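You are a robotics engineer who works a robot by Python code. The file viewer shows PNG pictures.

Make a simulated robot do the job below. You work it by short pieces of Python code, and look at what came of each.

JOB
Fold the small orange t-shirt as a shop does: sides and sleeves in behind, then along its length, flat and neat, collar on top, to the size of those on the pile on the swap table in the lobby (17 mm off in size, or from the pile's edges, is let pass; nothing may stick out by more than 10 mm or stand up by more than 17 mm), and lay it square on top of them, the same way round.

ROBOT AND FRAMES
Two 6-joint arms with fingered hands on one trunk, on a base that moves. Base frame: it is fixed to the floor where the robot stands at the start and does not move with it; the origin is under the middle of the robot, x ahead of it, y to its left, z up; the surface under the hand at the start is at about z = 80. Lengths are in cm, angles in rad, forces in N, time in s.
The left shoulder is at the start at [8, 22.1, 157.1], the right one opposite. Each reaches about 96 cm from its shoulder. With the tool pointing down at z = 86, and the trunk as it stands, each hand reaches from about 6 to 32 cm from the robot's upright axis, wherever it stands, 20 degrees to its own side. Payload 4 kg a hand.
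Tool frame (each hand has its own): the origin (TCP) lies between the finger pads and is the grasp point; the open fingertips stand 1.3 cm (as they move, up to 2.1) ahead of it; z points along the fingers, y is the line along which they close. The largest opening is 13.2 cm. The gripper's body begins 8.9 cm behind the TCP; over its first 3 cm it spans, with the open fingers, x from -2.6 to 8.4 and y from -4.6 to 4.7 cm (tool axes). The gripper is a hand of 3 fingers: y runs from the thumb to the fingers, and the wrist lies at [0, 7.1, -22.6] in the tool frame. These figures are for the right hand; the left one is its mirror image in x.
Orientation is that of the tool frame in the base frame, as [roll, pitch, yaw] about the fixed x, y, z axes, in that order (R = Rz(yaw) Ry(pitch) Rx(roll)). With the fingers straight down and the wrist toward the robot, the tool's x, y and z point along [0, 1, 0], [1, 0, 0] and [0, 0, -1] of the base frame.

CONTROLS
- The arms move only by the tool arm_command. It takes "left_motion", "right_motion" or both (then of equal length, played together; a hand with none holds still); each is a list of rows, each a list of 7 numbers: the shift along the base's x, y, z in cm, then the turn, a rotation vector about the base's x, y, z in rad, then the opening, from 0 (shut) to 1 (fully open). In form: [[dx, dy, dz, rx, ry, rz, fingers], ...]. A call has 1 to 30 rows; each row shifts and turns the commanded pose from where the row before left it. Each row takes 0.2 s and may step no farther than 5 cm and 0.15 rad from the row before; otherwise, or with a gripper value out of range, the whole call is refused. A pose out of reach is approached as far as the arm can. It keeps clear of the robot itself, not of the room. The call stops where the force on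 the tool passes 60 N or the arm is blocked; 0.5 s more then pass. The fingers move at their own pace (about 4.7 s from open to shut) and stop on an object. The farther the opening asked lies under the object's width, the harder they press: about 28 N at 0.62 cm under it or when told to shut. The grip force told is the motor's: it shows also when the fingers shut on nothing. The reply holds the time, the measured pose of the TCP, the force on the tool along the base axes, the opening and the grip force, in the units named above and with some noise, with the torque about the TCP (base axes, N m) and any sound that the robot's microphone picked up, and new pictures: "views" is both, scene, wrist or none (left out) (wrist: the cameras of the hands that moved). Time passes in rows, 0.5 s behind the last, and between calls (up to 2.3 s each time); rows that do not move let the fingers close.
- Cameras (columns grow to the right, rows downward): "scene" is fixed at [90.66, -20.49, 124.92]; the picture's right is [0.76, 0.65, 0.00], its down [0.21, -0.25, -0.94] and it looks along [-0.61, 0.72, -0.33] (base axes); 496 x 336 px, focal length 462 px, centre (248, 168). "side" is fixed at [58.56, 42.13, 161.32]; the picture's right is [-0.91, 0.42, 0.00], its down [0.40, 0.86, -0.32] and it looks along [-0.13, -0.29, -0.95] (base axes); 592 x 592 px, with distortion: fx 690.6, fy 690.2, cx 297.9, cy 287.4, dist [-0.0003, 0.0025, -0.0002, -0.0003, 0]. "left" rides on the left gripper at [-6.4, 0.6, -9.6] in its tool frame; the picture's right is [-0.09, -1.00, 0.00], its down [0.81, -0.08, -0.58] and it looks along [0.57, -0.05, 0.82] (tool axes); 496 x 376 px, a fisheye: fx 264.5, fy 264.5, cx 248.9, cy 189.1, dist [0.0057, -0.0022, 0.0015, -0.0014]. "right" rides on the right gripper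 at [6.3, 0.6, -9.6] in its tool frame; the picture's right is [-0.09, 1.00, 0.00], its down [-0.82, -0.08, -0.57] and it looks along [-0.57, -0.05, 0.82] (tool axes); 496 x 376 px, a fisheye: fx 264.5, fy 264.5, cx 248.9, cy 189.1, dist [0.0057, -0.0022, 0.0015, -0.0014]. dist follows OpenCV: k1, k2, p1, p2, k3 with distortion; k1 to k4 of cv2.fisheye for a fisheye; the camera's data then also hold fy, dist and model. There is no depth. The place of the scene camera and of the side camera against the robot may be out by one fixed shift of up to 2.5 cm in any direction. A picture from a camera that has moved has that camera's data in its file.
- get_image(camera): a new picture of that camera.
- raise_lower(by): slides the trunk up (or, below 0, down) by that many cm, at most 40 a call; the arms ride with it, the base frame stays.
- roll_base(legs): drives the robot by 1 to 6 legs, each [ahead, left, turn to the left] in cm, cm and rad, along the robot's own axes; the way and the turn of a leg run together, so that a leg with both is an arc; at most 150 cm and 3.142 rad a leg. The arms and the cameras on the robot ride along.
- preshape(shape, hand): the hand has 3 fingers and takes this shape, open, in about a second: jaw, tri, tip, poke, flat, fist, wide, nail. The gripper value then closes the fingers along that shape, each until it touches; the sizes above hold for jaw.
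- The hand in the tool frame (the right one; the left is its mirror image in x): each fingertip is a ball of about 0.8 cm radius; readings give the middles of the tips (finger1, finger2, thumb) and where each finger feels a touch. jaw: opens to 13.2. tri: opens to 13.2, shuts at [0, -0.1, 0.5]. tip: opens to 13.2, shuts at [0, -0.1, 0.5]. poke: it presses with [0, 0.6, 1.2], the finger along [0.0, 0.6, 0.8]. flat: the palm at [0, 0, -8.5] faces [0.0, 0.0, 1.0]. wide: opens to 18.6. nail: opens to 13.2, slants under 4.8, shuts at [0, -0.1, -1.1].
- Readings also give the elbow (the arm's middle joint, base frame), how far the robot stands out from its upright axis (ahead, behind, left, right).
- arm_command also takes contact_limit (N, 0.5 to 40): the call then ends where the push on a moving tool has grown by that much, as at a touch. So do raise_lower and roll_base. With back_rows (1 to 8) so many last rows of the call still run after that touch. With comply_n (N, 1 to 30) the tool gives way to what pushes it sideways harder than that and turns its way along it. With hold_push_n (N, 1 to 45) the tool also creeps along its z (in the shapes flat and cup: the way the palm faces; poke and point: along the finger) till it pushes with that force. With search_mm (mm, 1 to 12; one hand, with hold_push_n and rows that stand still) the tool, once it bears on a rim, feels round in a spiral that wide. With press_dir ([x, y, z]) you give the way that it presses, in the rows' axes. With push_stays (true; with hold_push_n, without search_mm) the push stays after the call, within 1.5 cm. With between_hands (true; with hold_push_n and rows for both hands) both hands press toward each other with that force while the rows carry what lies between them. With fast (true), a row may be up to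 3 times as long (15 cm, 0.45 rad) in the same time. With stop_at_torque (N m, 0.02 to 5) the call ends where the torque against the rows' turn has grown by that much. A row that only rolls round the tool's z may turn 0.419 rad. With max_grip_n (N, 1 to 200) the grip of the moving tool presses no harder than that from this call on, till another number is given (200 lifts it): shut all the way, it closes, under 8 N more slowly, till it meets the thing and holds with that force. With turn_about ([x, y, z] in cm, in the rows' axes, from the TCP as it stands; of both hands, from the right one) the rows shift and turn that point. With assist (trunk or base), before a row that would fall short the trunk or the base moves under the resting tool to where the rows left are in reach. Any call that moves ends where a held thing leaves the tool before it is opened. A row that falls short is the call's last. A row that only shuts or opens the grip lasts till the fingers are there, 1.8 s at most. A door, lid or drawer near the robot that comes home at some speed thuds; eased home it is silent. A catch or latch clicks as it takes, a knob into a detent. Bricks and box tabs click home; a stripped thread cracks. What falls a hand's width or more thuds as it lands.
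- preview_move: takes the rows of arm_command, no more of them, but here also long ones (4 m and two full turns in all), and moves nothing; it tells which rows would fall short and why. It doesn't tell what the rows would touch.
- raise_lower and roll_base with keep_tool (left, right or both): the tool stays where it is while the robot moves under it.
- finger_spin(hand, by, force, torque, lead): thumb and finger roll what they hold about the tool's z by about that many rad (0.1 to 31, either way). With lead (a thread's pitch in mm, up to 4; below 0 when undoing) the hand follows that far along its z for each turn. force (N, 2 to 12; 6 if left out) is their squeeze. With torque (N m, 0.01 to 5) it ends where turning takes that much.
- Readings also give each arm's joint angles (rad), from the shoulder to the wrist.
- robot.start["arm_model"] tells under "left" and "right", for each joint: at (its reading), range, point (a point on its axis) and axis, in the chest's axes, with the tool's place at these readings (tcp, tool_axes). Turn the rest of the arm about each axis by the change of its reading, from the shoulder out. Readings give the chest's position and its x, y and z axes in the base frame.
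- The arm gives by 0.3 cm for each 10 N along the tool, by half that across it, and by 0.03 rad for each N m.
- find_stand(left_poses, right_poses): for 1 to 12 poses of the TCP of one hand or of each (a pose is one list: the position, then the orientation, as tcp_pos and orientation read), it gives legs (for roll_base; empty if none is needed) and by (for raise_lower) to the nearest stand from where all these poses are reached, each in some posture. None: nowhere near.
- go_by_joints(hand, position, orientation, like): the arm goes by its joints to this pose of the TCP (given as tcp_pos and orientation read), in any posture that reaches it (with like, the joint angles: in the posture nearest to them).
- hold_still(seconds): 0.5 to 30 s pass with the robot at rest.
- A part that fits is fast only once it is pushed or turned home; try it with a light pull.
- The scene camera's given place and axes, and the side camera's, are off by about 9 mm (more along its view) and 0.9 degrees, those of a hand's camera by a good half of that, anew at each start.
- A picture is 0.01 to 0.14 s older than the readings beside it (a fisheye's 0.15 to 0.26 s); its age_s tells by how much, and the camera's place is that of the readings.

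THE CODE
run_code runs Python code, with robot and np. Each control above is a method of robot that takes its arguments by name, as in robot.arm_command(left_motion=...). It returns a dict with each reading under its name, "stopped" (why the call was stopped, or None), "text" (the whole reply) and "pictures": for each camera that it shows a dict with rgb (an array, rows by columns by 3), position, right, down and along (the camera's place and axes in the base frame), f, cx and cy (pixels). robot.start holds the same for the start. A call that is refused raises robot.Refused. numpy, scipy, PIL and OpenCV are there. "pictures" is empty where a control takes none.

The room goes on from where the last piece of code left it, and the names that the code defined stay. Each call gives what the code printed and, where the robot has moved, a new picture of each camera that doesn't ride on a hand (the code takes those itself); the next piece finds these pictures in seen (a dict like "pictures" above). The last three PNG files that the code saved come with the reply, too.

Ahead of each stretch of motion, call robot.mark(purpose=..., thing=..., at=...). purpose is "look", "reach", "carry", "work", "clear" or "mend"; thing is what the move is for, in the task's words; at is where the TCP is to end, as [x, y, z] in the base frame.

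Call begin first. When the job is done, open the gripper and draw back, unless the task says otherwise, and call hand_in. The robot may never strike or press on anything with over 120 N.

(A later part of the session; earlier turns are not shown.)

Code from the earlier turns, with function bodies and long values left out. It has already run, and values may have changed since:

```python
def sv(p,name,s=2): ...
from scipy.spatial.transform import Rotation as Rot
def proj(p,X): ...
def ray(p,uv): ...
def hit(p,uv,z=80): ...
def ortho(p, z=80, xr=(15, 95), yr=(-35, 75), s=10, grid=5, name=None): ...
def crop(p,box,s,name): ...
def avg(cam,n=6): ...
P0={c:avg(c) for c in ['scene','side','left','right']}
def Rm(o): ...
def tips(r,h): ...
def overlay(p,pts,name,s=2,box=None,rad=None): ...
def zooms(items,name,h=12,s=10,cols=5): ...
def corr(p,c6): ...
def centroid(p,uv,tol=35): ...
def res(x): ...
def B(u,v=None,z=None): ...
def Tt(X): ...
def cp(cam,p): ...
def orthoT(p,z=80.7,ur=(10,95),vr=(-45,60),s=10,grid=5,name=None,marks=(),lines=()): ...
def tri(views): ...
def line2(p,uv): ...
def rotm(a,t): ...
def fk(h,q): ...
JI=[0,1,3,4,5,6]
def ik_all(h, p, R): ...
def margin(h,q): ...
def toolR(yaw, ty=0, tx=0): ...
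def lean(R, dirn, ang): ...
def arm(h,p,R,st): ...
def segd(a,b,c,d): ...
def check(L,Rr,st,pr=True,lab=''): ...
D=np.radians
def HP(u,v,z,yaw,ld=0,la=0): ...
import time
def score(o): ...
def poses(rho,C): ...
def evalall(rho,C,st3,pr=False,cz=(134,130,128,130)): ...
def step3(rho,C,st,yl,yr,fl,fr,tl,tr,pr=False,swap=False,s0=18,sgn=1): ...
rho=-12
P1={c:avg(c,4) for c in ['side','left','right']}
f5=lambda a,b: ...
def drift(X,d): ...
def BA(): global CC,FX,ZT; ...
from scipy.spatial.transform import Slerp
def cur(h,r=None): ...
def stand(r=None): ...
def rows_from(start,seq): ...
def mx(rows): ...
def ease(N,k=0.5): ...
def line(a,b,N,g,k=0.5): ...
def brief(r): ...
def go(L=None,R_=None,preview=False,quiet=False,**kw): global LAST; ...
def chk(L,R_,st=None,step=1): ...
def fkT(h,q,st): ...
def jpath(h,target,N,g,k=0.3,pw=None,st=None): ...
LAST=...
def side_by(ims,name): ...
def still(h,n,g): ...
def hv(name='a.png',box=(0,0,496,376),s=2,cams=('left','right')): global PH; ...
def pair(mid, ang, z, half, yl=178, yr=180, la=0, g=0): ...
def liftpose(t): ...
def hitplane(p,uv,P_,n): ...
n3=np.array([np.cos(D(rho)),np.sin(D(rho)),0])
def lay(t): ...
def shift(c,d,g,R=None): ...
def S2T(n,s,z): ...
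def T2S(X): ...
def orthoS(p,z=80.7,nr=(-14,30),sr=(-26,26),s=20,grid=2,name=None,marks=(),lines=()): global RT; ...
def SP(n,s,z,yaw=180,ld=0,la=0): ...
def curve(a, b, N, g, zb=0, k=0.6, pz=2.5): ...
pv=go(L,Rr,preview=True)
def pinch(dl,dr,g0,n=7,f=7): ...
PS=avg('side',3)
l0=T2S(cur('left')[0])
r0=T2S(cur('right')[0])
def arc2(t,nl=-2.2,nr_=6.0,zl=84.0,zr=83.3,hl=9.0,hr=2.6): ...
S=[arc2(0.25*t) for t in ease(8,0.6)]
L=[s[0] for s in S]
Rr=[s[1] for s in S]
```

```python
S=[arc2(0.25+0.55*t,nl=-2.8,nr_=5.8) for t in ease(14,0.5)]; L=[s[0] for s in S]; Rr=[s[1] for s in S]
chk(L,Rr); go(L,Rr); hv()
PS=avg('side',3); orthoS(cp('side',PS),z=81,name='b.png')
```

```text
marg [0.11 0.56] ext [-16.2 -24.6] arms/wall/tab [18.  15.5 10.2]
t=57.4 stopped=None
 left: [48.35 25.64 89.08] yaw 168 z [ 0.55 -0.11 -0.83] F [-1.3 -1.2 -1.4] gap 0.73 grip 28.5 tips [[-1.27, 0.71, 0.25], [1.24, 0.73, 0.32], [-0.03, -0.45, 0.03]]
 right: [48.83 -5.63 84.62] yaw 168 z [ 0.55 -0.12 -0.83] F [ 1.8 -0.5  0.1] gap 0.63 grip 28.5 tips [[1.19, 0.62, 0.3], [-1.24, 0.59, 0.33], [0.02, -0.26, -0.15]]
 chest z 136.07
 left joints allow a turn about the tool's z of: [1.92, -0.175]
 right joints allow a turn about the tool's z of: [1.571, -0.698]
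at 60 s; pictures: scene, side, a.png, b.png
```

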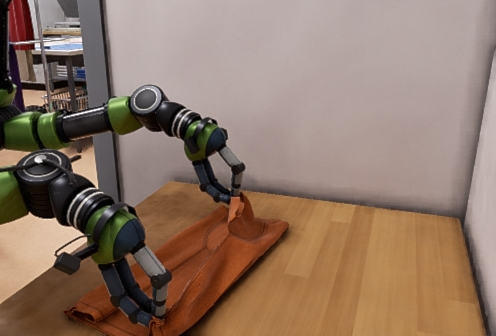

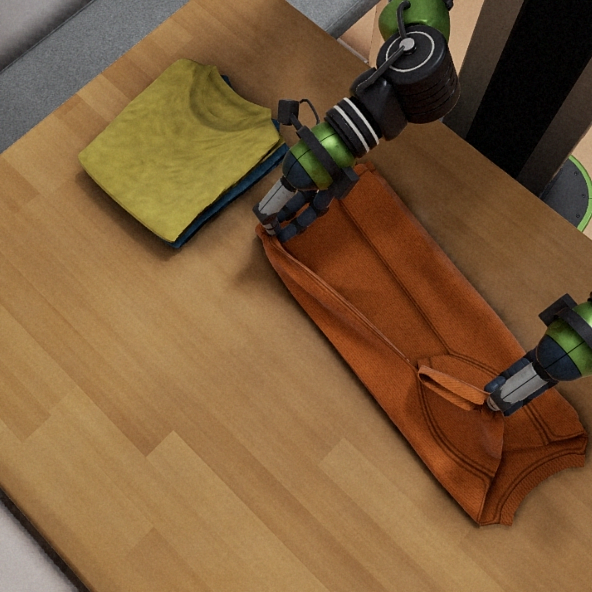

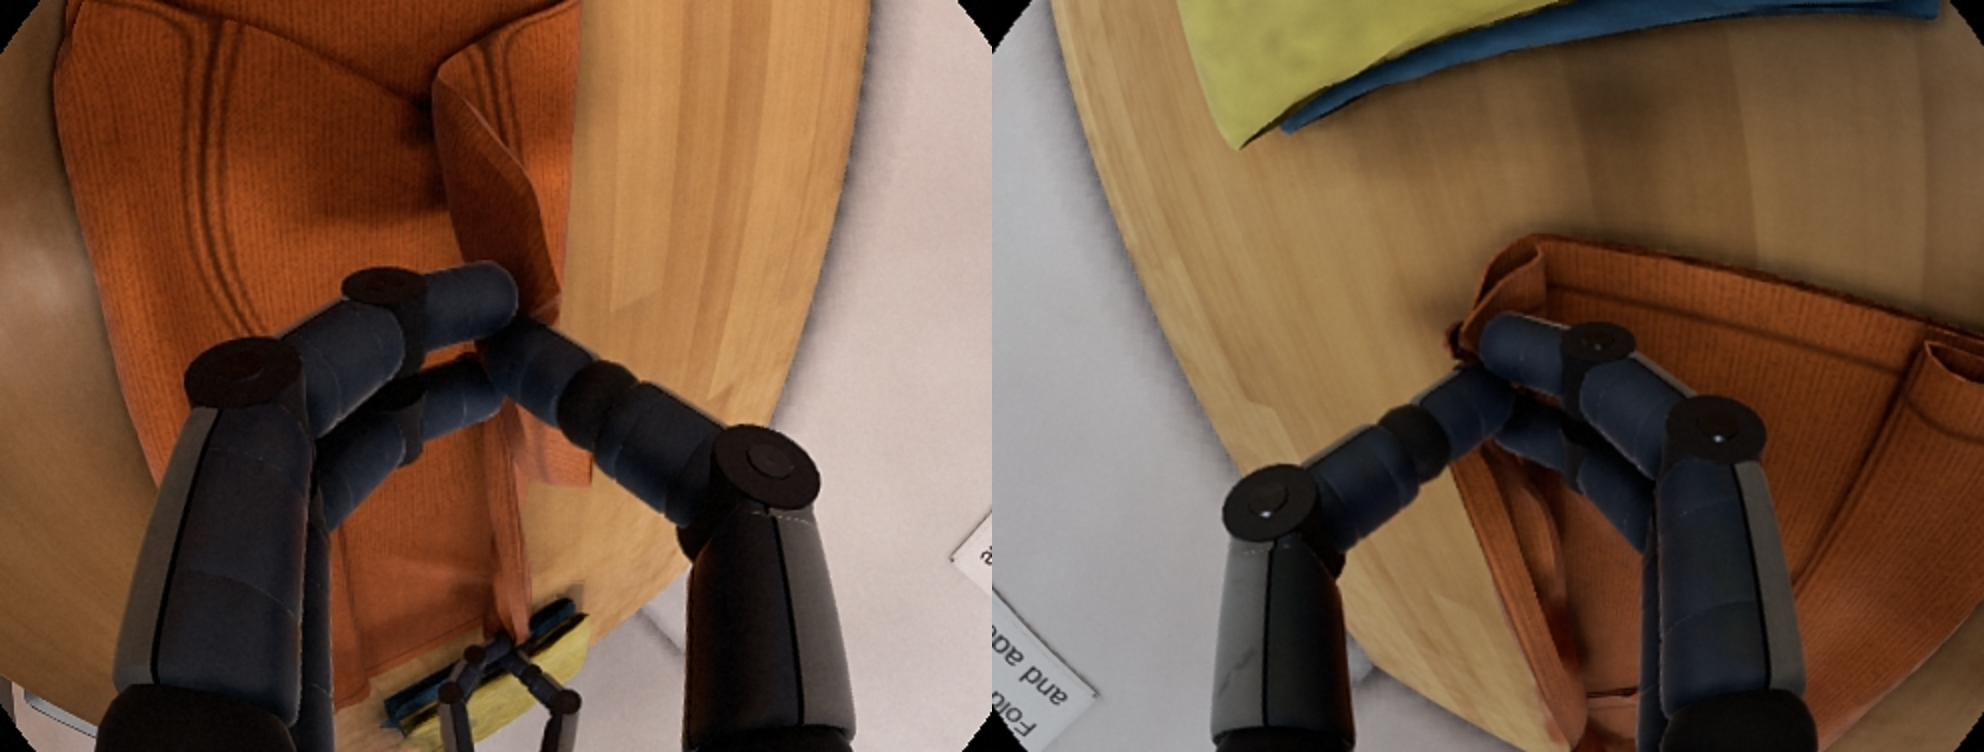

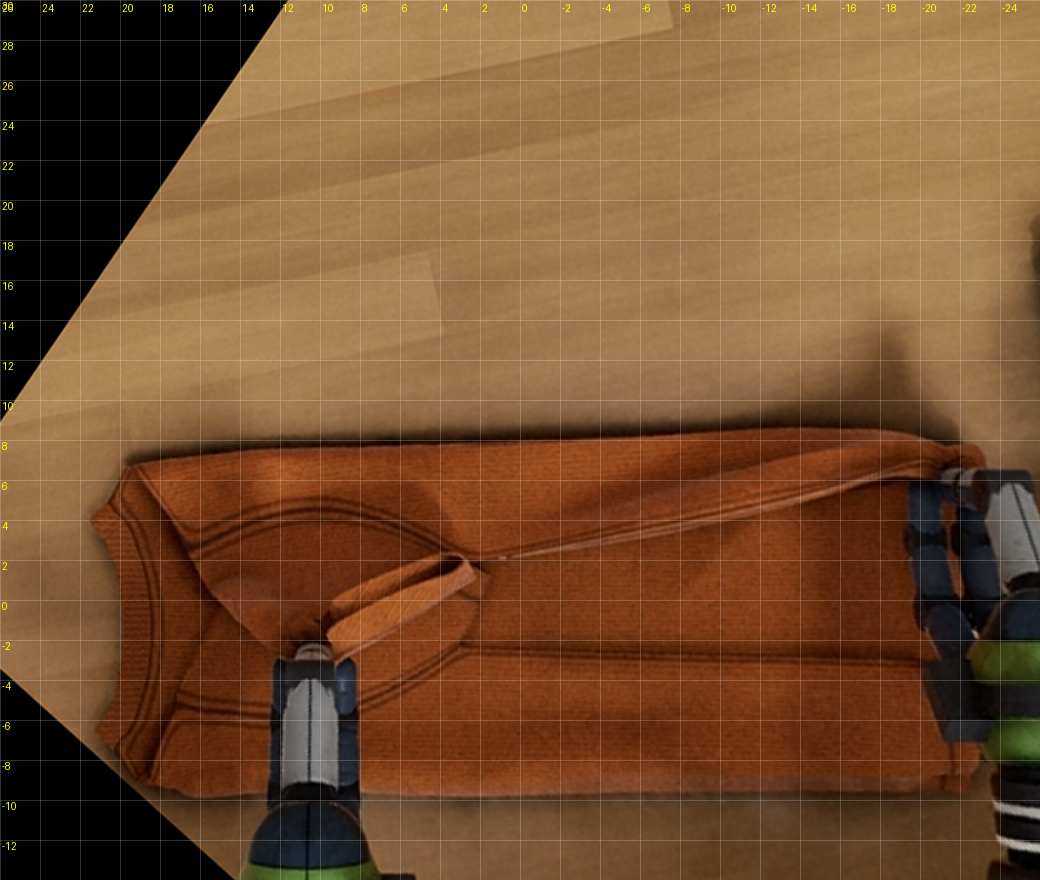

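```python
l1=T2S(cur('left')[0]); r1=T2S(cur('right')[0]); print(l1,r1)
def keys(K,N,k=0.3):
    K=np.array(K,float); t=np.linspace(0,1,len(K)); from scipy.interpolate import PchipInterpolator as PI
    f=PI(t,K,axis=0); return [f(min(x,1)) for x in ease(N,k)]
L=[SP(n,s,z,180,0,la)+(0,) for n,s,z,la in keys([(l1[0],l1[1],l1[2],34.4),(-2.3,10.1,86.7,36),(-3.0,10.0,84.1,38)],7,0.6)]
Rr=[SP(n,s,z,180,0,la)+(0,) for n,s,z,la in keys([(r1[0],r1[1],r1[2],34.4),(5.5,-20.5,84.0,36),(5.0,-20.5,83.1,38)],7,0.6)]
chk(L,Rr); go(L,Rr); hv()
PS=avg('side',3); orthoS(cp('side',PS),z=81,name='b.png')
```

```text
[-0.7915277  10.19474795 89.08      ] [  6.18769808 -20.28823103  84.62      ]
marg [0.45 0.6 ] ext [-26.9 -24.4] arms/wall/tab [19.9 15.1  8.1]
t=61.4 stopped=None
 left: [46.11 25.93 84.13] yaw 168 z [ 0.6  -0.13 -0.79] F [-1.8 -1.4 -0.8] gap 0.73 grip 27.9 tips [[-1.27, 0.71, 0.25], [1.24, 0.73, 0.32], [-0.03, -0.45, 0.03]]
 right: [47.66 -5.65 83.16] yaw 168 z [ 0.6  -0.13 -0.79] F [ 1.9 -0.7  0.2] gap 0.63 grip 28.5 tips [[1.19, 0.62, 0.3], [-1.24, 0.59, 0.33], [0.02, -0.26, -0.15]]
 chest z 136.07
 left joints allow a turn about the tool's z of: [5.585, -0.175]
 right joints allow a turn about the tool's z of: [1.571, -0.873]
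at 61 s; pictures: scene, side, a.png, b.png
```

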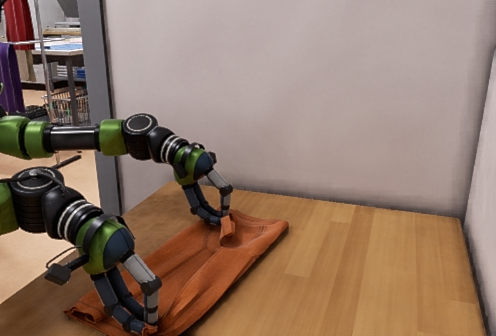

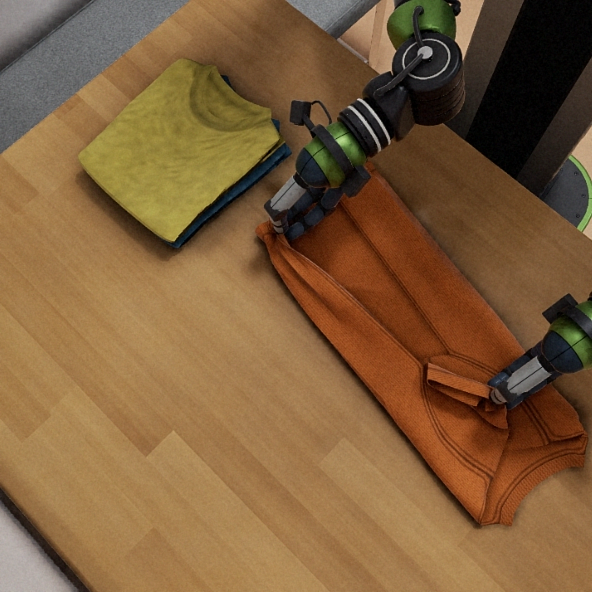

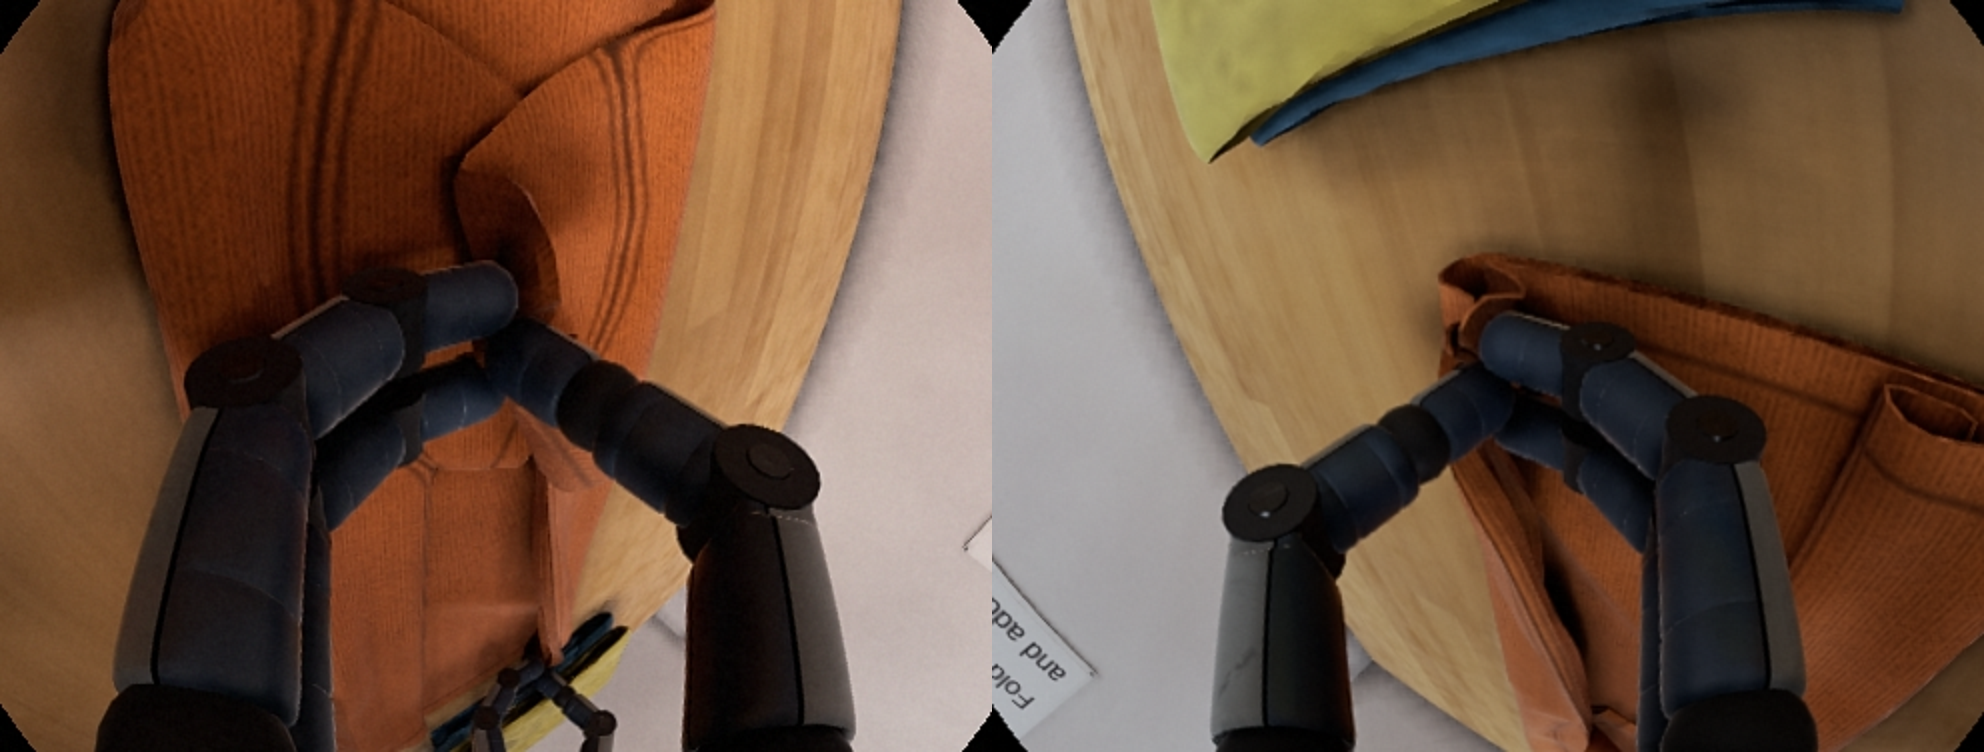

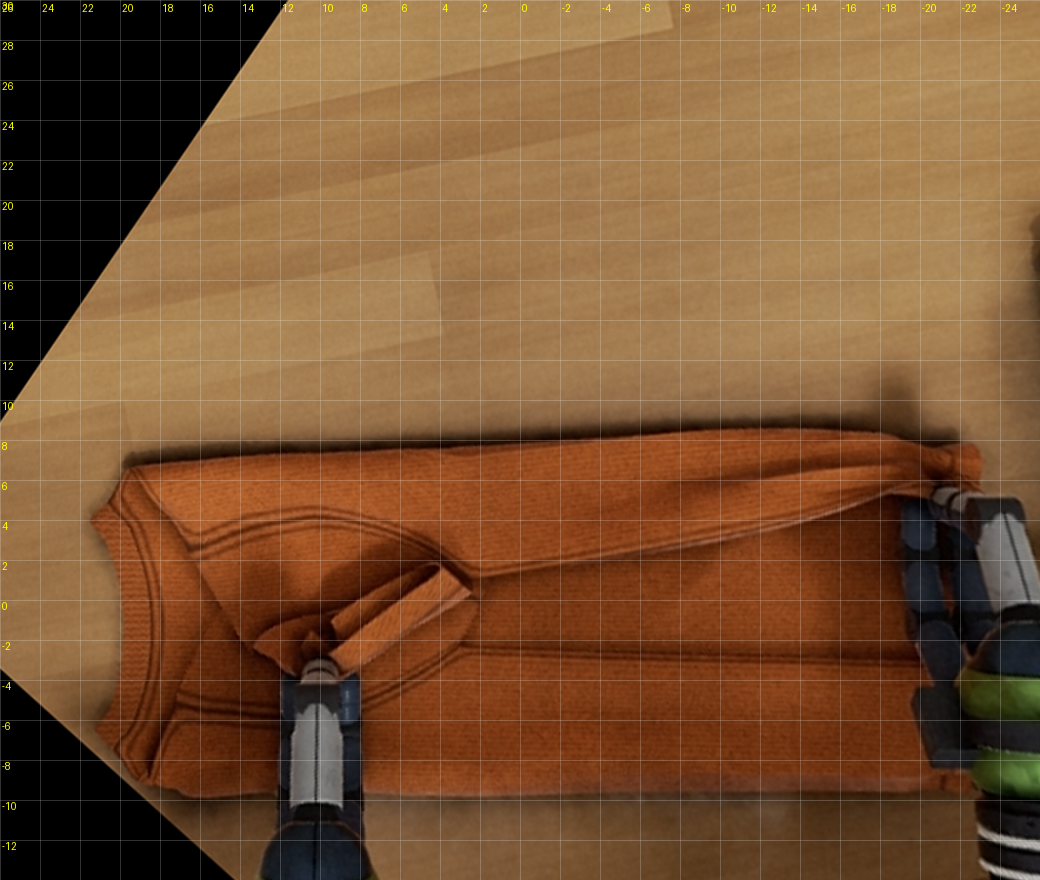

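```python
robot.mark(purpose='clear',thing='orange t-shirt, second side fold',at=list(B(S2T(-7.5,10,91))))
KL=[(-3,10,84.1,38),(-3.0,10,84.15,35),(-3.1,10,84.15,30),(-3.4,10,84.1,25),(-4.1,10,84.1,20),(-5,10,84.1,15),(-6,10,84.1,11),(-7,10,84.2,8),(-7.8,10,84.8,7),(-8.2,10.3,86.3,6),(-8.3,11,88.3,5),(-8.2,12,90.3,4)]
KR=[(5,-20.5,83.1,38),(5,-20.5,83.15,35),(4.9,-20.5,83.1,30),(4.6,-20.5,83.0,25),(3.9,-20.5,82.9,20),(3,-20.5,82.8,15),(2,-20.5,82.8,11),(1,-20.5,82.9,8),(0.3,-20.5,83.7,7),(0,-20.3,85.5,6),(0.2,-19.7,88,5),(0.6,-18.7,90.3,4)]
L=[SP(n,s,z,180,0,la)+(0.16,) for n,s,z,la in KL]; Rr=[SP(n,s,z,180,0,la)+(0.16,) for n,s,z,la in KR]
chk(L,Rr); pv=go(L,Rr,preview=True)
if 'every row' in pv['text']:
    go(L,Rr); hv()
    PS=avg('side',3); orthoS(cp('side',PS),z=81,name='b.png')
```

```text
marg [0.28 0.38] ext [-26.8 -24.4] arms/wall/tab [19.9 13.5  8.1]
{'left_motion': (np.float64(2.24), np.float64(0.087)), 'right_motion': (np.float64(2.58), np.float64(0.087))}
every row is in reach
left fingertips at the last pose, as now bent (base frame): [[27.3, 43.0, 89.9], [27.7, 40.7, 89.9], [28.6, 42.0, 90.3]]
right fingertips at the last pose, as now bent (base frame): [[41.3, 11.8, 89.9], [41.0, 14.2, 89.9], [42.0, 13.2, 90.4]]
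t=64.5 stopped=None
 left: [41.43 28.88 90.28] yaw 168 z [ 0.07 -0.02 -1.  ] F [-1.2 -0.7 -1. ] gap 1.93 grip 0.2 tips [[-1.18, 1.85, 0.64], [1.21, 1.8, 0.48], [0.05, -2.04, 0.36]]
 right: [43.64 -2.94 90.26] yaw 168 z [ 0.07 -0.01 -1.  ] F [ 0.  -0.2 -0.6] gap 2.18 grip 0.1 tips [[1.19, 1.87, 0.51], [-1.14, 1.91, 0.5], [-0.02, -1.91, 0.44]]
 chest z 136.07
 left joints allow a turn about the tool's z of: [1.047, -0.175]
 right joints allow a turn about the tool's z of: [0.698, -0.524]
at 64 s; pictures: scene, side, a.png, b.png
```

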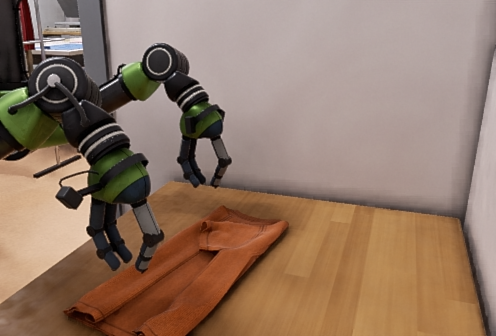

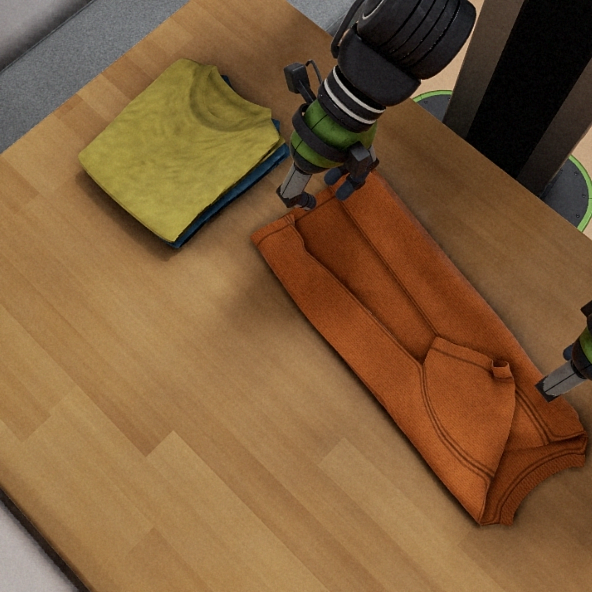

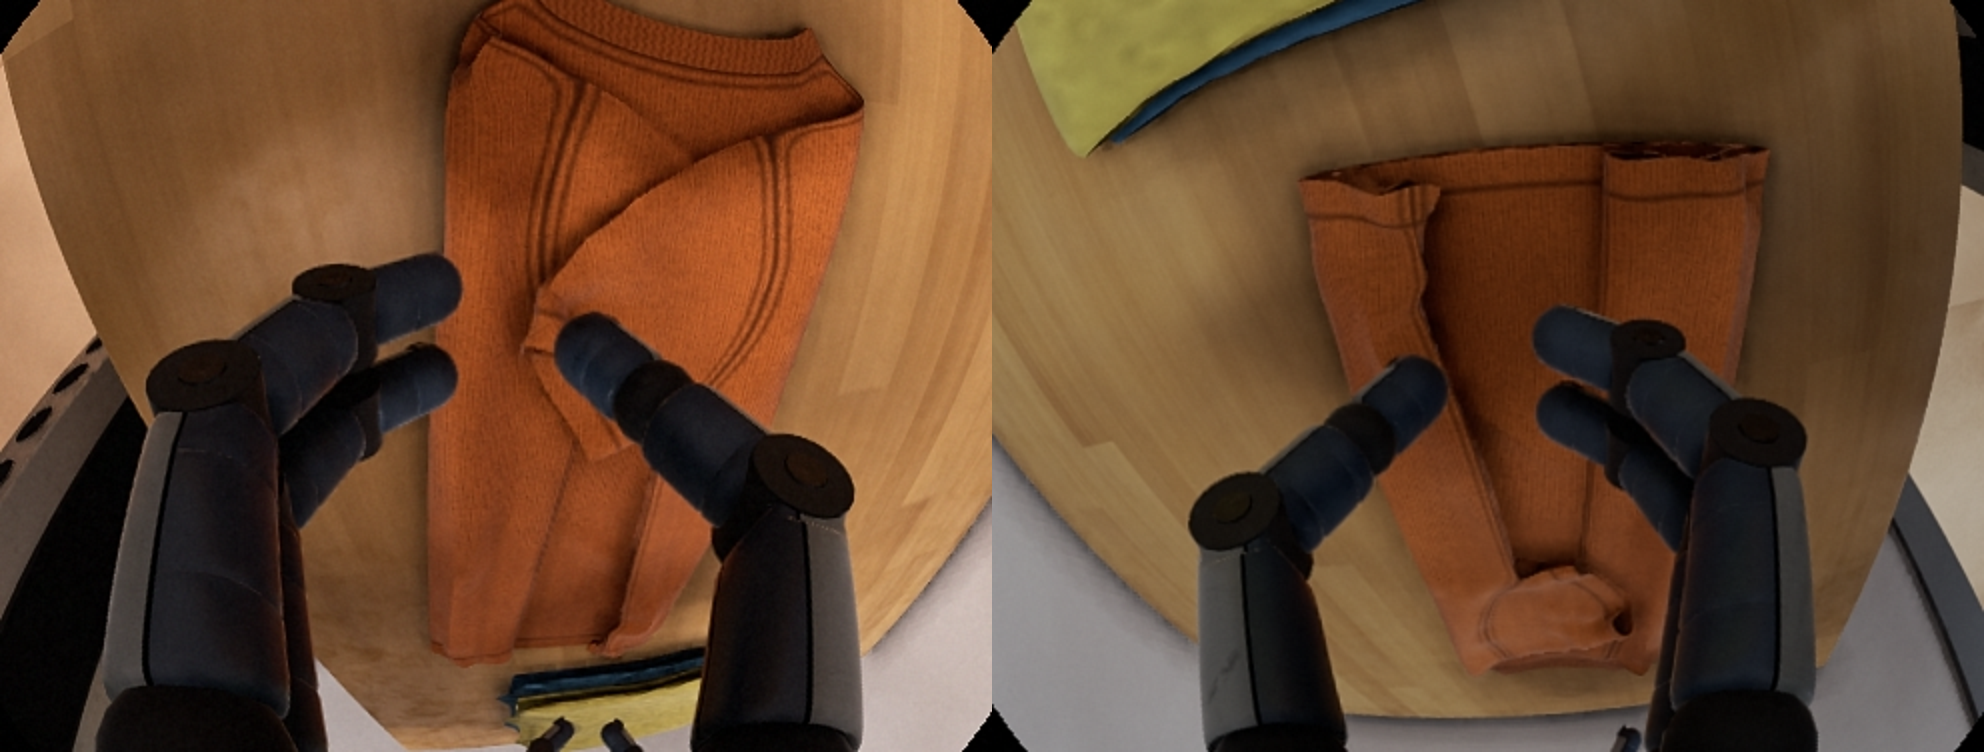

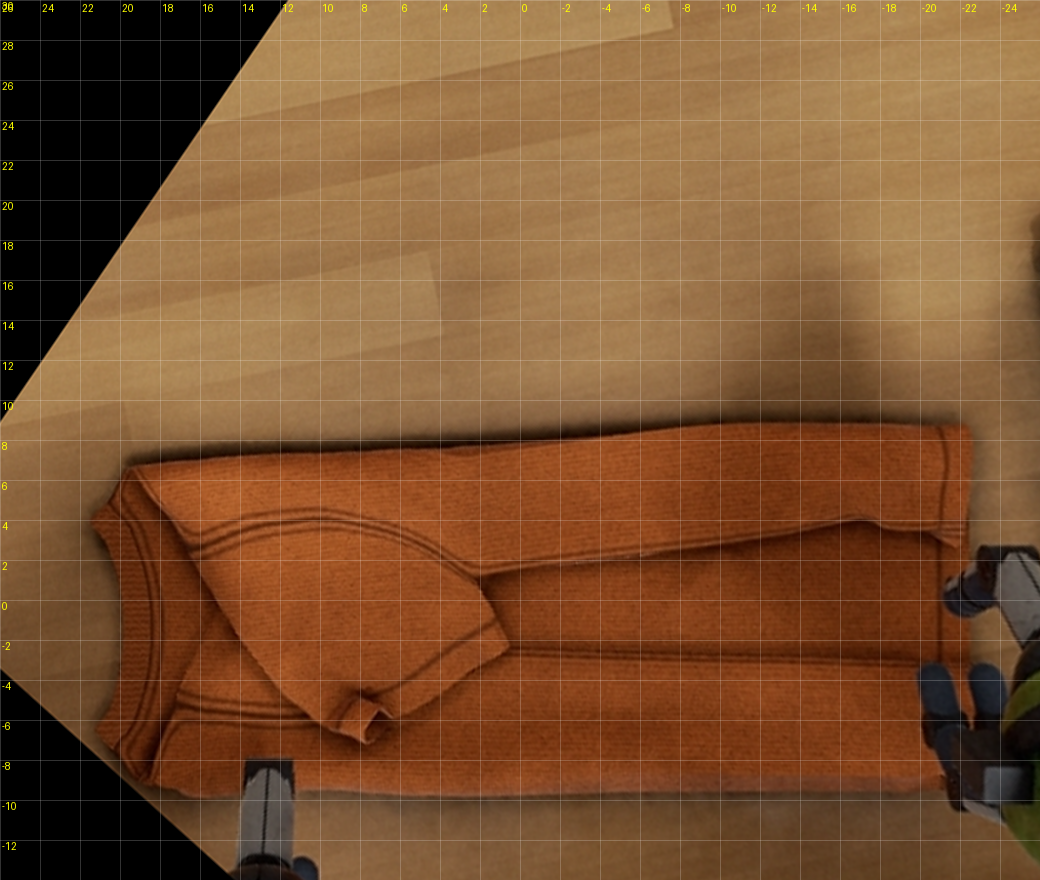

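```python
pc=avg('scene',6); PC=pc
crop(pc,(55,195,305,336),5,'a.png'); crop(PS,(400,310,592,540),5,'b.png')
side_by([crop(PH['right'],(140,60,400,200),4,'tmp.jpg'),crop(PH['right'],(220,260,340,345),6,'tmp.jpg')],'c.png')
```

```text
at 64 s; pictures: a.png, b.png, c.png
```

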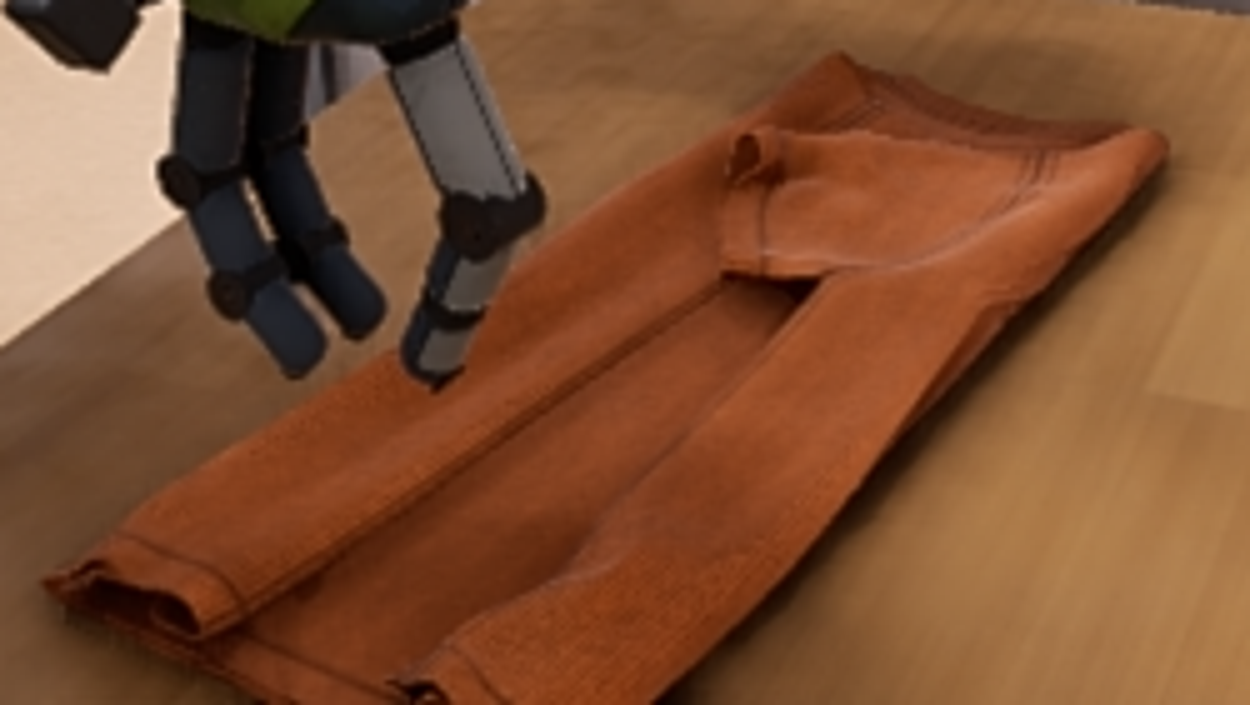

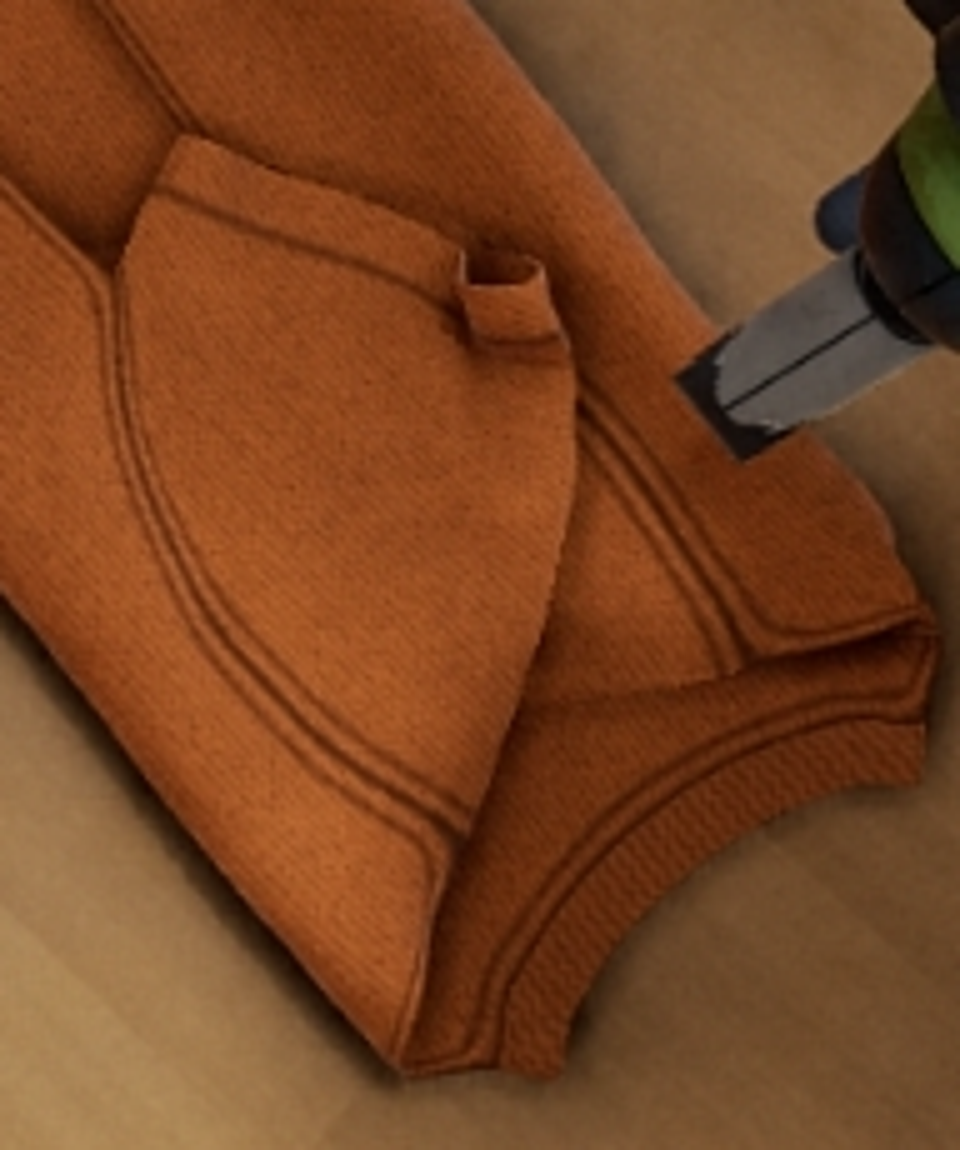

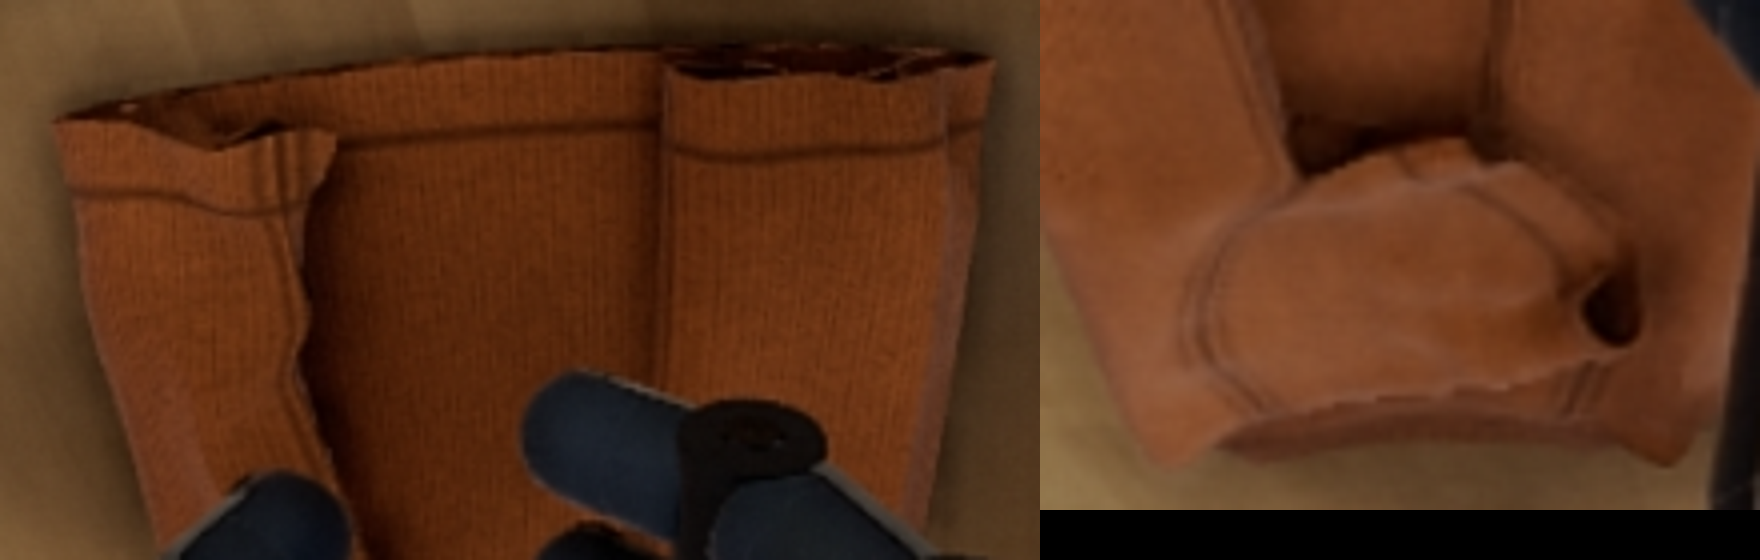

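```python
pc=cp('scene',PC); ps=cp('side',PS)
def triS(v): X,e=tri(v); return T2S(Tt(X)).round(2),e
sc=lambda a,b:(55+a/5-.5,195+b/5-.5); sd=lambda a,b:(400+a/5-.5,310+b/5-.5)
print('kink',triS([(pc,sc(762,128)),(ps,sd(545,275))])); print('cuff lo',triS([(pc,sc(722,275)),(ps,sd(183,135))]))
print('pit',triS([(pc,sc(820,277)),(ps,sd(112,275))])); print('far shoulder',triS([(pc,sc(1160,135)),(ps,sd(400,1068))]))
print('near shoulder',triS([(pc,sc(840,53)),(ps,sd(920,607))]))
pl1=cp('left',P1['left']); pl0=cp('left',P0['left']); pc0=cp('scene',P0['scene'])
for b in [(140,171),(10,262)]:
    for pa,a in [(pc0,(470,190)),(pc0,(478,130)),(pl0,(272,372))]:
        (o1,d1),(o2,d2)=line2(pa,a),line2(pl1,b); t=np.linalg.solve(np.stack([d1,-d2],1),o2-o1); print('corner',(o1+t[0]*d1).round(1))
overlay(pl1,[B(92.5,52,z) for z in range(80,112,3)],'a.png',2); overlay(cp('scene',P1['scene']),[B(92.5,52,z) for z in range(80,122,3)],'b.png',3,(380,0,496,336))
```

```text
kink (array([-5.82,  8.04, 83.63]), [array([-1.6, -0.5]), array([-1.5,  2.6])])
cuff lo (array([-2.07,  0.63, 81.72]), [array([-0.1, -0. ]), array([-0.1,  0.1])])
pit (array([ 1.18,  2.26, 81.75]), [array([0.6, 0.2]), array([ 0.4, -0.8])])
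far shoulder (array([ 6.5 , 19.29, 81.54]), [array([0.9, 0.2]), array([ 0.8, -1.5])])
near shoulder (array([-8.58, 18.25, 82.19]), [array([-0.3, -0.1]), array([-0.4,  0.4])])
corner [92.6 50.5]
corner [92.  49.9]
corner [91.2 49.1]
corner [92.7 51.2]
corner [92.1 50.7]
corner [91.5 50.1]
at 64 s; pictures: a.png, b.png
```

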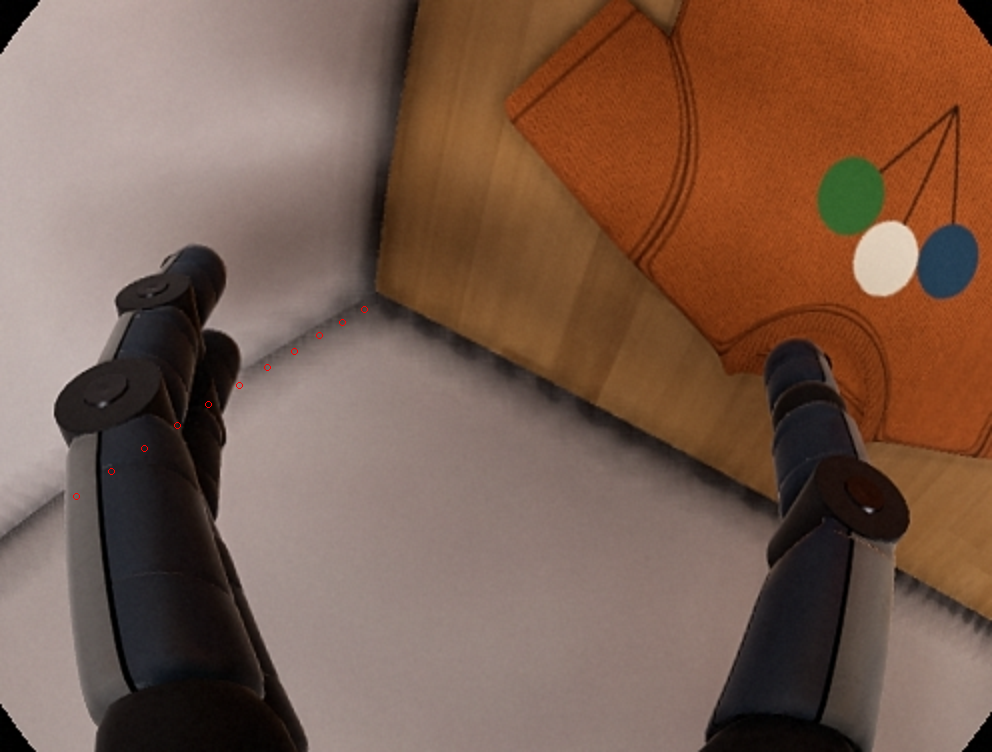

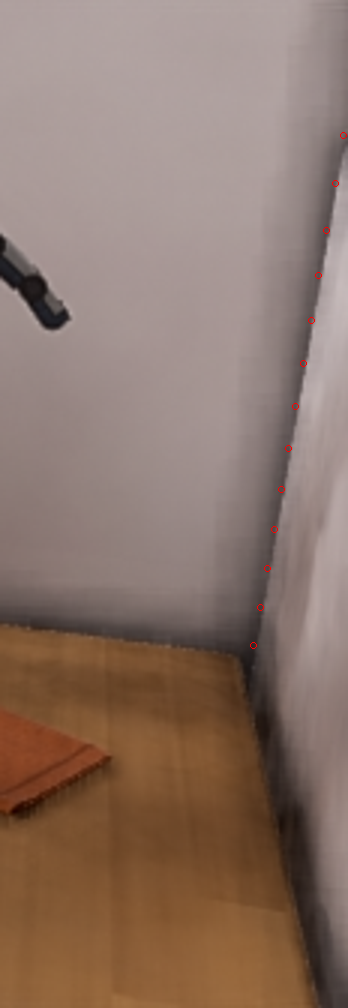

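```python
def check(L,Rr,st,pr=True,lab=''):
    ql,el,cl=arm('left',*L,st); qr,er,cr=arm('right',*Rr,st)
    if ql is None or qr is None:
        if pr: print(lab,'OUT',round(el,1),round(er,1))
        return None
    cc=min(segd(a,b,c,d)-r1-r2 for a,b,r1 in cl for c,d,r2 in cr)
    wall=min(min(50.4-max(a[1],b[1])-r,92-max(a[0],b[0])-r) for a,b,r in cl+cr)
    tab=min(min(a[2],b[2])-r-80.1 for a,b,r in cl[:3]+cr[:3])
    o=(margin('left',ql),margin('right',qr),el,er,cc,wall,tab)
    if pr: print(lab,'marg %.2f %.2f ext %.1f %.1f arms %.1f wall %.1f tab %.1f'%o,ql[JI].round(2),qr[JI].round(2))
    return o
def SP2(n,s,z,yaw,fw=0,back=0):
    # fw: fingers point to the far side; back: fingers point toward -s
    R=lean(toolR(D(yaw+rho)),D(rho),D(fw)); return (S2T(n,s,z),lean(R,D(rho-90),D(back)))
def fold3(a,d,pl_,pr_,H=16):
    s0=-20.3; sf=-0.5-d; s1=sf+19.5
    s=sf+(s0-sf)*np.cos(D(a)) if a<90 else sf-(s1-sf)*np.cos(D(a)); z=81.6+2.6*a/180+H*np.sin(D(a)); out=[]
    for n,(yaw,f1,f2,b1,b2) in [(-7.2,pl_),(5.3,pr_)]:
        out.append(SP2(n,s,z,yaw,f1*np.sin(D(a))+f2*a/180,b1*np.sin(D(a))+b2*a/180))
    return out
def sc3(o):
    if o is None: return -30
    return min((o[0]-0.08)*30,(o[1]-0.08)*30,-o[2]*1.5,-o[3]*1.5,o[4],o[5],o[6])
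st=stand(); print(st)
from scipy.optimize import differential_evolution
for d,free in [(0,0),(10,0),(10,1)]:
    def f(x,pr=False):
        s_=(st[0]+x[1]*free,st[1]+x[2]*free,st[2]+D(x[3])*free,x[0]); o=[]
        for a in [0,45,90,135,180]: o.append(sc3(check(*fold3(a,d,(x[4],*x[5:9]),(x[9],*x[10:14])),s_,pr,str(a))))
        return -min(o)+0.004*(np.abs(x[5:7]).sum()+np.abs(x[10:12]).sum())+0.03*(abs(x[4]-90)+abs(x[9]+90))-0.01*(x[8]+x[13])
    bd=[(126,146),(-6,4),(-20,10),(-20,20),(80,115),(-5,25),(-5,20),(-10,15),(0,35),(-115,-80),(-10,25),(-10,20),(-10,15),(0,35)]
    t=time.time(); r=differential_evolution(f,bd,popsize=4,maxiter=22,seed=1,polish=False); print(d,free,round(-r.fun,1),r.x.round(0),time.time()-t); f(r.x,True)
```

```text
(np.float64(-0.16669829510468248), np.float64(0.007158582892641249), np.float64(0.13141505560103695), np.float64(136.06999999999996))
0 0 -0.8 [138.  -5.  -8. -16. 115.   5.  17.  -5.   3. -92.  -1.  12.   6.   3.] 13.142410039901733
0 marg 0.66 0.57 ext -23.2 -21.9 arms 0.1 wall 21.1 tab 9.7 [-0.7  -0.09  1.86  0.49 -1.28  2.34] [-0.11 -0.04  1.81  0.61 -1.44  2.08]
45 marg 0.32 0.33 ext -34.1 -26.5 arms 0.7 wall 20.8 tab 14.1 [-0.59 -0.12  2.25  0.46 -1.55  2.33] [-0.3   0.14  1.99  0.44 -1.68  2.38]
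90 marg 0.17 0.35 ext -38.7 -19.7 arms 1.0 wall 21.1 tab 14.1 [-0.11 -0.11  2.4   0.7  -1.81  2.03] [-0.55  0.44  1.73  0.27 -1.65  2.56]
135 marg 0.09 0.40 ext -31.5 -8.6 arms 0.8 wall 7.3 tab 14.2 [ 0.33 -0.03  2.16  0.91 -1.92  1.66] [-0.71  0.67  1.2   0.16 -1.29  2.6 ]
180 marg 0.18 0.45 ext -20.7 -1.4 arms 0.6 wall 0.1 tab 11.7 [ 0.48  0.01  1.77  0.93 -1.83  1.33] [-0.76  0.81  0.61  0.15 -0.75  2.55]
10 0 -0.2 [142.  -3.  -9.   6. 115.   0.   5.  14.  32. -91.  -7.  -1.  -3.  21.] 12.600965738296509
0 marg 0.71 0.64 ext -20.8 -19.4 arms 0.1 wall 21.1 tab 9.7 [-0.7  -0.09  1.77  0.51 -1.19  2.29] [-0.11 -0.04  1.71  0.63 -1.37  2.  ]
45 marg 0.50 0.31 ext -28.8 -24.2 arms 3.3 wall 20.7 tab 17.5 [-0.42 -0.13  2.07  0.89 -1.43  2.25] [-0.18  0.11  1.9   0.58 -1.7   2.31]
90 marg 0.37 0.22 ext -29.8 -21.9 arms 5.0 wall 20.9 tab 17.5 [-0.09 -0.11  2.1   1.21 -1.64  2.19] [-0.33  0.31  1.81  0.5  -1.79  2.51]
135 marg 0.09 0.43 ext -21.8 -10.2 arms 4.6 wall 6.4 tab 17.8 [ 0.29  0.02  1.81  1.35 -1.91  1.95] [-0.56  0.57  1.29  0.33 -1.53  2.57]
180 marg 0.10 0.32 ext -12.8 -0.2 arms 2.6 wall 1.3 tab 10.1 [ 0.4   0.1   1.42  1.22 -1.91  1.57] [-0.67  0.9   0.36  0.21 -0.99  2.51]
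10 1 -0.0 [143.   2.   5.   9. 115.  -2.   3.  12.  33. -90.   0.  -6.  -1.  34.] 12.784897565841675
0 marg 0.65 0.55 ext -16.1 -22.0 arms 0.1 wall 15.3 tab 9.7 [-0.95  0.04  1.58  0.48 -1.09  2.35] [ 0.25 -0.19  1.82  0.68 -1.46  1.8 ]
45 marg 0.65 0.25 ext -24.5 -29.3 arms 1.3 wall 15.3 tab 19.1 [-0.73 -0.01  1.91  0.8  -1.34  2.33] [ 0.07 -0.07  2.08  0.52 -1.75  2.17]
90 marg 0.48 0.10 ext -26.8 -27.4 arms 2.1 wall 15.3 tab 19.2 [-0.44 -0.03  2.    1.1  -1.53  2.25] [-0.16  0.13  2.02  0.37 -1.9   2.42]
135 marg 0.23 0.28 ext -20.6 -14.0 arms 2.2 wall 6.9 tab 19.5 [-0.04  0.03  1.77  1.28 -1.78  1.97] [-0.42  0.42  1.48  0.21 -1.72  2.58]
180 marg 0.23 0.40 ext -11.7 -1.6 arms 2.1 wall 1.2 tab 10.0 [ 0.09  0.1   1.37  1.23 -1.77  1.59] [-0.5   0.72  0.63  0.14 -1.31  2.6 ]
at 64 s; pictures: none, as the robot has not moved
```

```python
def fold3(a,d=9,H=17,nl=-7.5,nr_=5.7,yl=115,s0=-20.2):
    sf=-0.5-d; s1=sf+19.0
    s=sf+(s0-sf)*np.cos(D(a)) if a<90 else sf-(s1-sf)*np.cos(D(a)); z=81.6+2.8*a/180+H*np.sin(D(a))
    return SP2(nl,s,z,yl,5+10*np.sin(D(a))+6*a/180,12*a/180),SP2(nr_,s,z,-90,4*np.sin(D(a)),12*a/180)
for cz in [136,140]:
    for a in [0,30,60,90,120,150,180]: check(*fold3(a),st[:3]+(cz,),lab=f'{cz} {a}')
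tl_=SP2(-7.5,-20.2,86.5,115,5); tr_=SP2(7.6,-20.1,86.5,-90)
N=30
Rr=jpath('right',tr_,N,0.205,k=0.1); print(np.array([np.r_[T2S(l[0]),l[1][:,2]] for l in Rr])[::3].round(1)); print(mx(rows_from(cur('right'),Rr)))
print(LAST['right_joint angles'],arm('right',*tr_,st)[0].round(2))
```

```text
136 0 marg 0.59 0.49 ext -26.1 -22.9 arms 1.8 wall 20.3 tab 9.6 [-0.72 -0.14  1.97  0.46 -1.25  2.34] [-0.1  -0.01  1.85  0.62 -1.51  2.08]
136 30 marg 0.33 0.30 ext -33.7 -28.1 arms 2.5 wall 20.1 tab 11.8 [-0.68 -0.15  2.23  0.46 -1.39  2.37] [-0.16  0.07  2.04  0.56 -1.7   2.26]
136 60 marg 0.15 0.18 ext -39.5 -29.3 arms 3.0 wall 20.4 tab 11.8 [-0.54 -0.15  2.42  0.55 -1.53  2.33] [-0.28  0.21  2.08  0.49 -1.83  2.41]
136 90 marg 0.08 0.15 ext -41.7 -26.8 arms 3.2 wall 20.8 tab 11.8 [-0.31 -0.14  2.49  0.72 -1.64  2.23] [-0.39  0.34  2.    0.41 -1.85  2.49]
136 120 marg 0.17 0.30 ext -38.7 -19.0 arms 3.3 wall 17.0 tab 11.8 [ 0.06 -0.12  2.39  0.97 -1.79  2.02] [-0.54  0.49  1.7   0.31 -1.7   2.55]
136 150 marg 0.14 0.45 ext -31.7 -11.0 arms 3.2 wall 9.7 tab 11.8 [ 0.27 -0.08  2.16  1.05 -1.87  1.81] [-0.62  0.6   1.33  0.27 -1.48  2.55]
136 180 marg 0.17 0.49 ext -24.2 -5.1 arms 2.9 wall 6.7 tab 11.8 [ 0.32 -0.06  1.9   1.01 -1.84  1.63] [-0.64  0.67  0.97  0.28 -1.24  2.52]
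140 0 marg 0.70 0.59 ext -23.2 -20.3 arms 1.8 wall 20.1 tab 9.6 [-0.72 -0.15  1.87  0.48 -1.15  2.29] [-0.1  -0.02  1.75  0.63 -1.42  2.02]
140 30 marg 0.42 0.40 ext -31.1 -25.9 arms 2.5 wall 19.3 tab 15.9 [-0.68 -0.19  2.14  0.47 -1.27  2.31] [-0.16  0.03  1.96  0.55 -1.6   2.19]
140 60 marg 0.22 0.28 ext -37.1 -27.7 arms 3.0 wall 19.5 tab 16.0 [-0.54 -0.21  2.34  0.56 -1.41  2.26] [-0.28  0.15  2.03  0.48 -1.73  2.35]
140 90 marg 0.15 0.25 ext -39.4 -25.5 arms 3.2 wall 20.3 tab 16.0 [-0.31 -0.22  2.42  0.72 -1.53  2.14] [-0.39  0.28  1.95  0.4  -1.75  2.45]
140 120 marg 0.25 0.40 ext -36.3 -17.7 arms 3.3 wall 17.0 tab 15.9 [ 0.06 -0.18  2.32  0.95 -1.71  1.91] [-0.54  0.44  1.65  0.31 -1.61  2.52]
140 150 marg 0.20 0.48 ext -29.2 -9.6 arms 3.2 wall 9.7 tab 15.8 [ 0.27 -0.12  2.08  1.02 -1.8   1.7 ] [-0.62  0.57  1.26  0.27 -1.38  2.53]
140 180 marg 0.23 0.53 ext -21.5 -3.3 arms 2.9 wall 6.7 tab 12.0 [ 0.32 -0.07  1.8   0.99 -1.78  1.53] [-0.64  0.69  0.82  0.3  -1.12  2.48]
[[  0.5 -17.2  90.    0.1   0.1  -1. ]
 [  1.1 -12.8  90.2   0.1   0.4  -0.9]
 [  3.1  -9.3  91.6   0.3   0.6  -0.8]
 [  6.4  -7.6  93.5   0.5   0.7  -0.6]
 [ 10.4  -8.1  94.7   0.7   0.6  -0.4]
 [ 13.8 -10.5  94.6   0.8   0.4  -0.4]
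 [ 15.8 -13.9  93.    0.8   0.2  -0.5]
 [ 15.6 -17.1  90.5   0.7  -0.   -0.7]
 [ 13.5 -19.4  88.1   0.5  -0.1  -0.9]
 [ 10.1 -20.2  86.6   0.2  -0.1  -1. ]]
(np.float64(1.54), np.float64(0.178))
[-0.552, -0.108, 0.0, 2.206, -0.574, -1.555, -2.402] [-0.08  0.06  0.    1.91  0.63 -1.63  2.15]
at 64 s; pictures: none, as the robot has not moved
```

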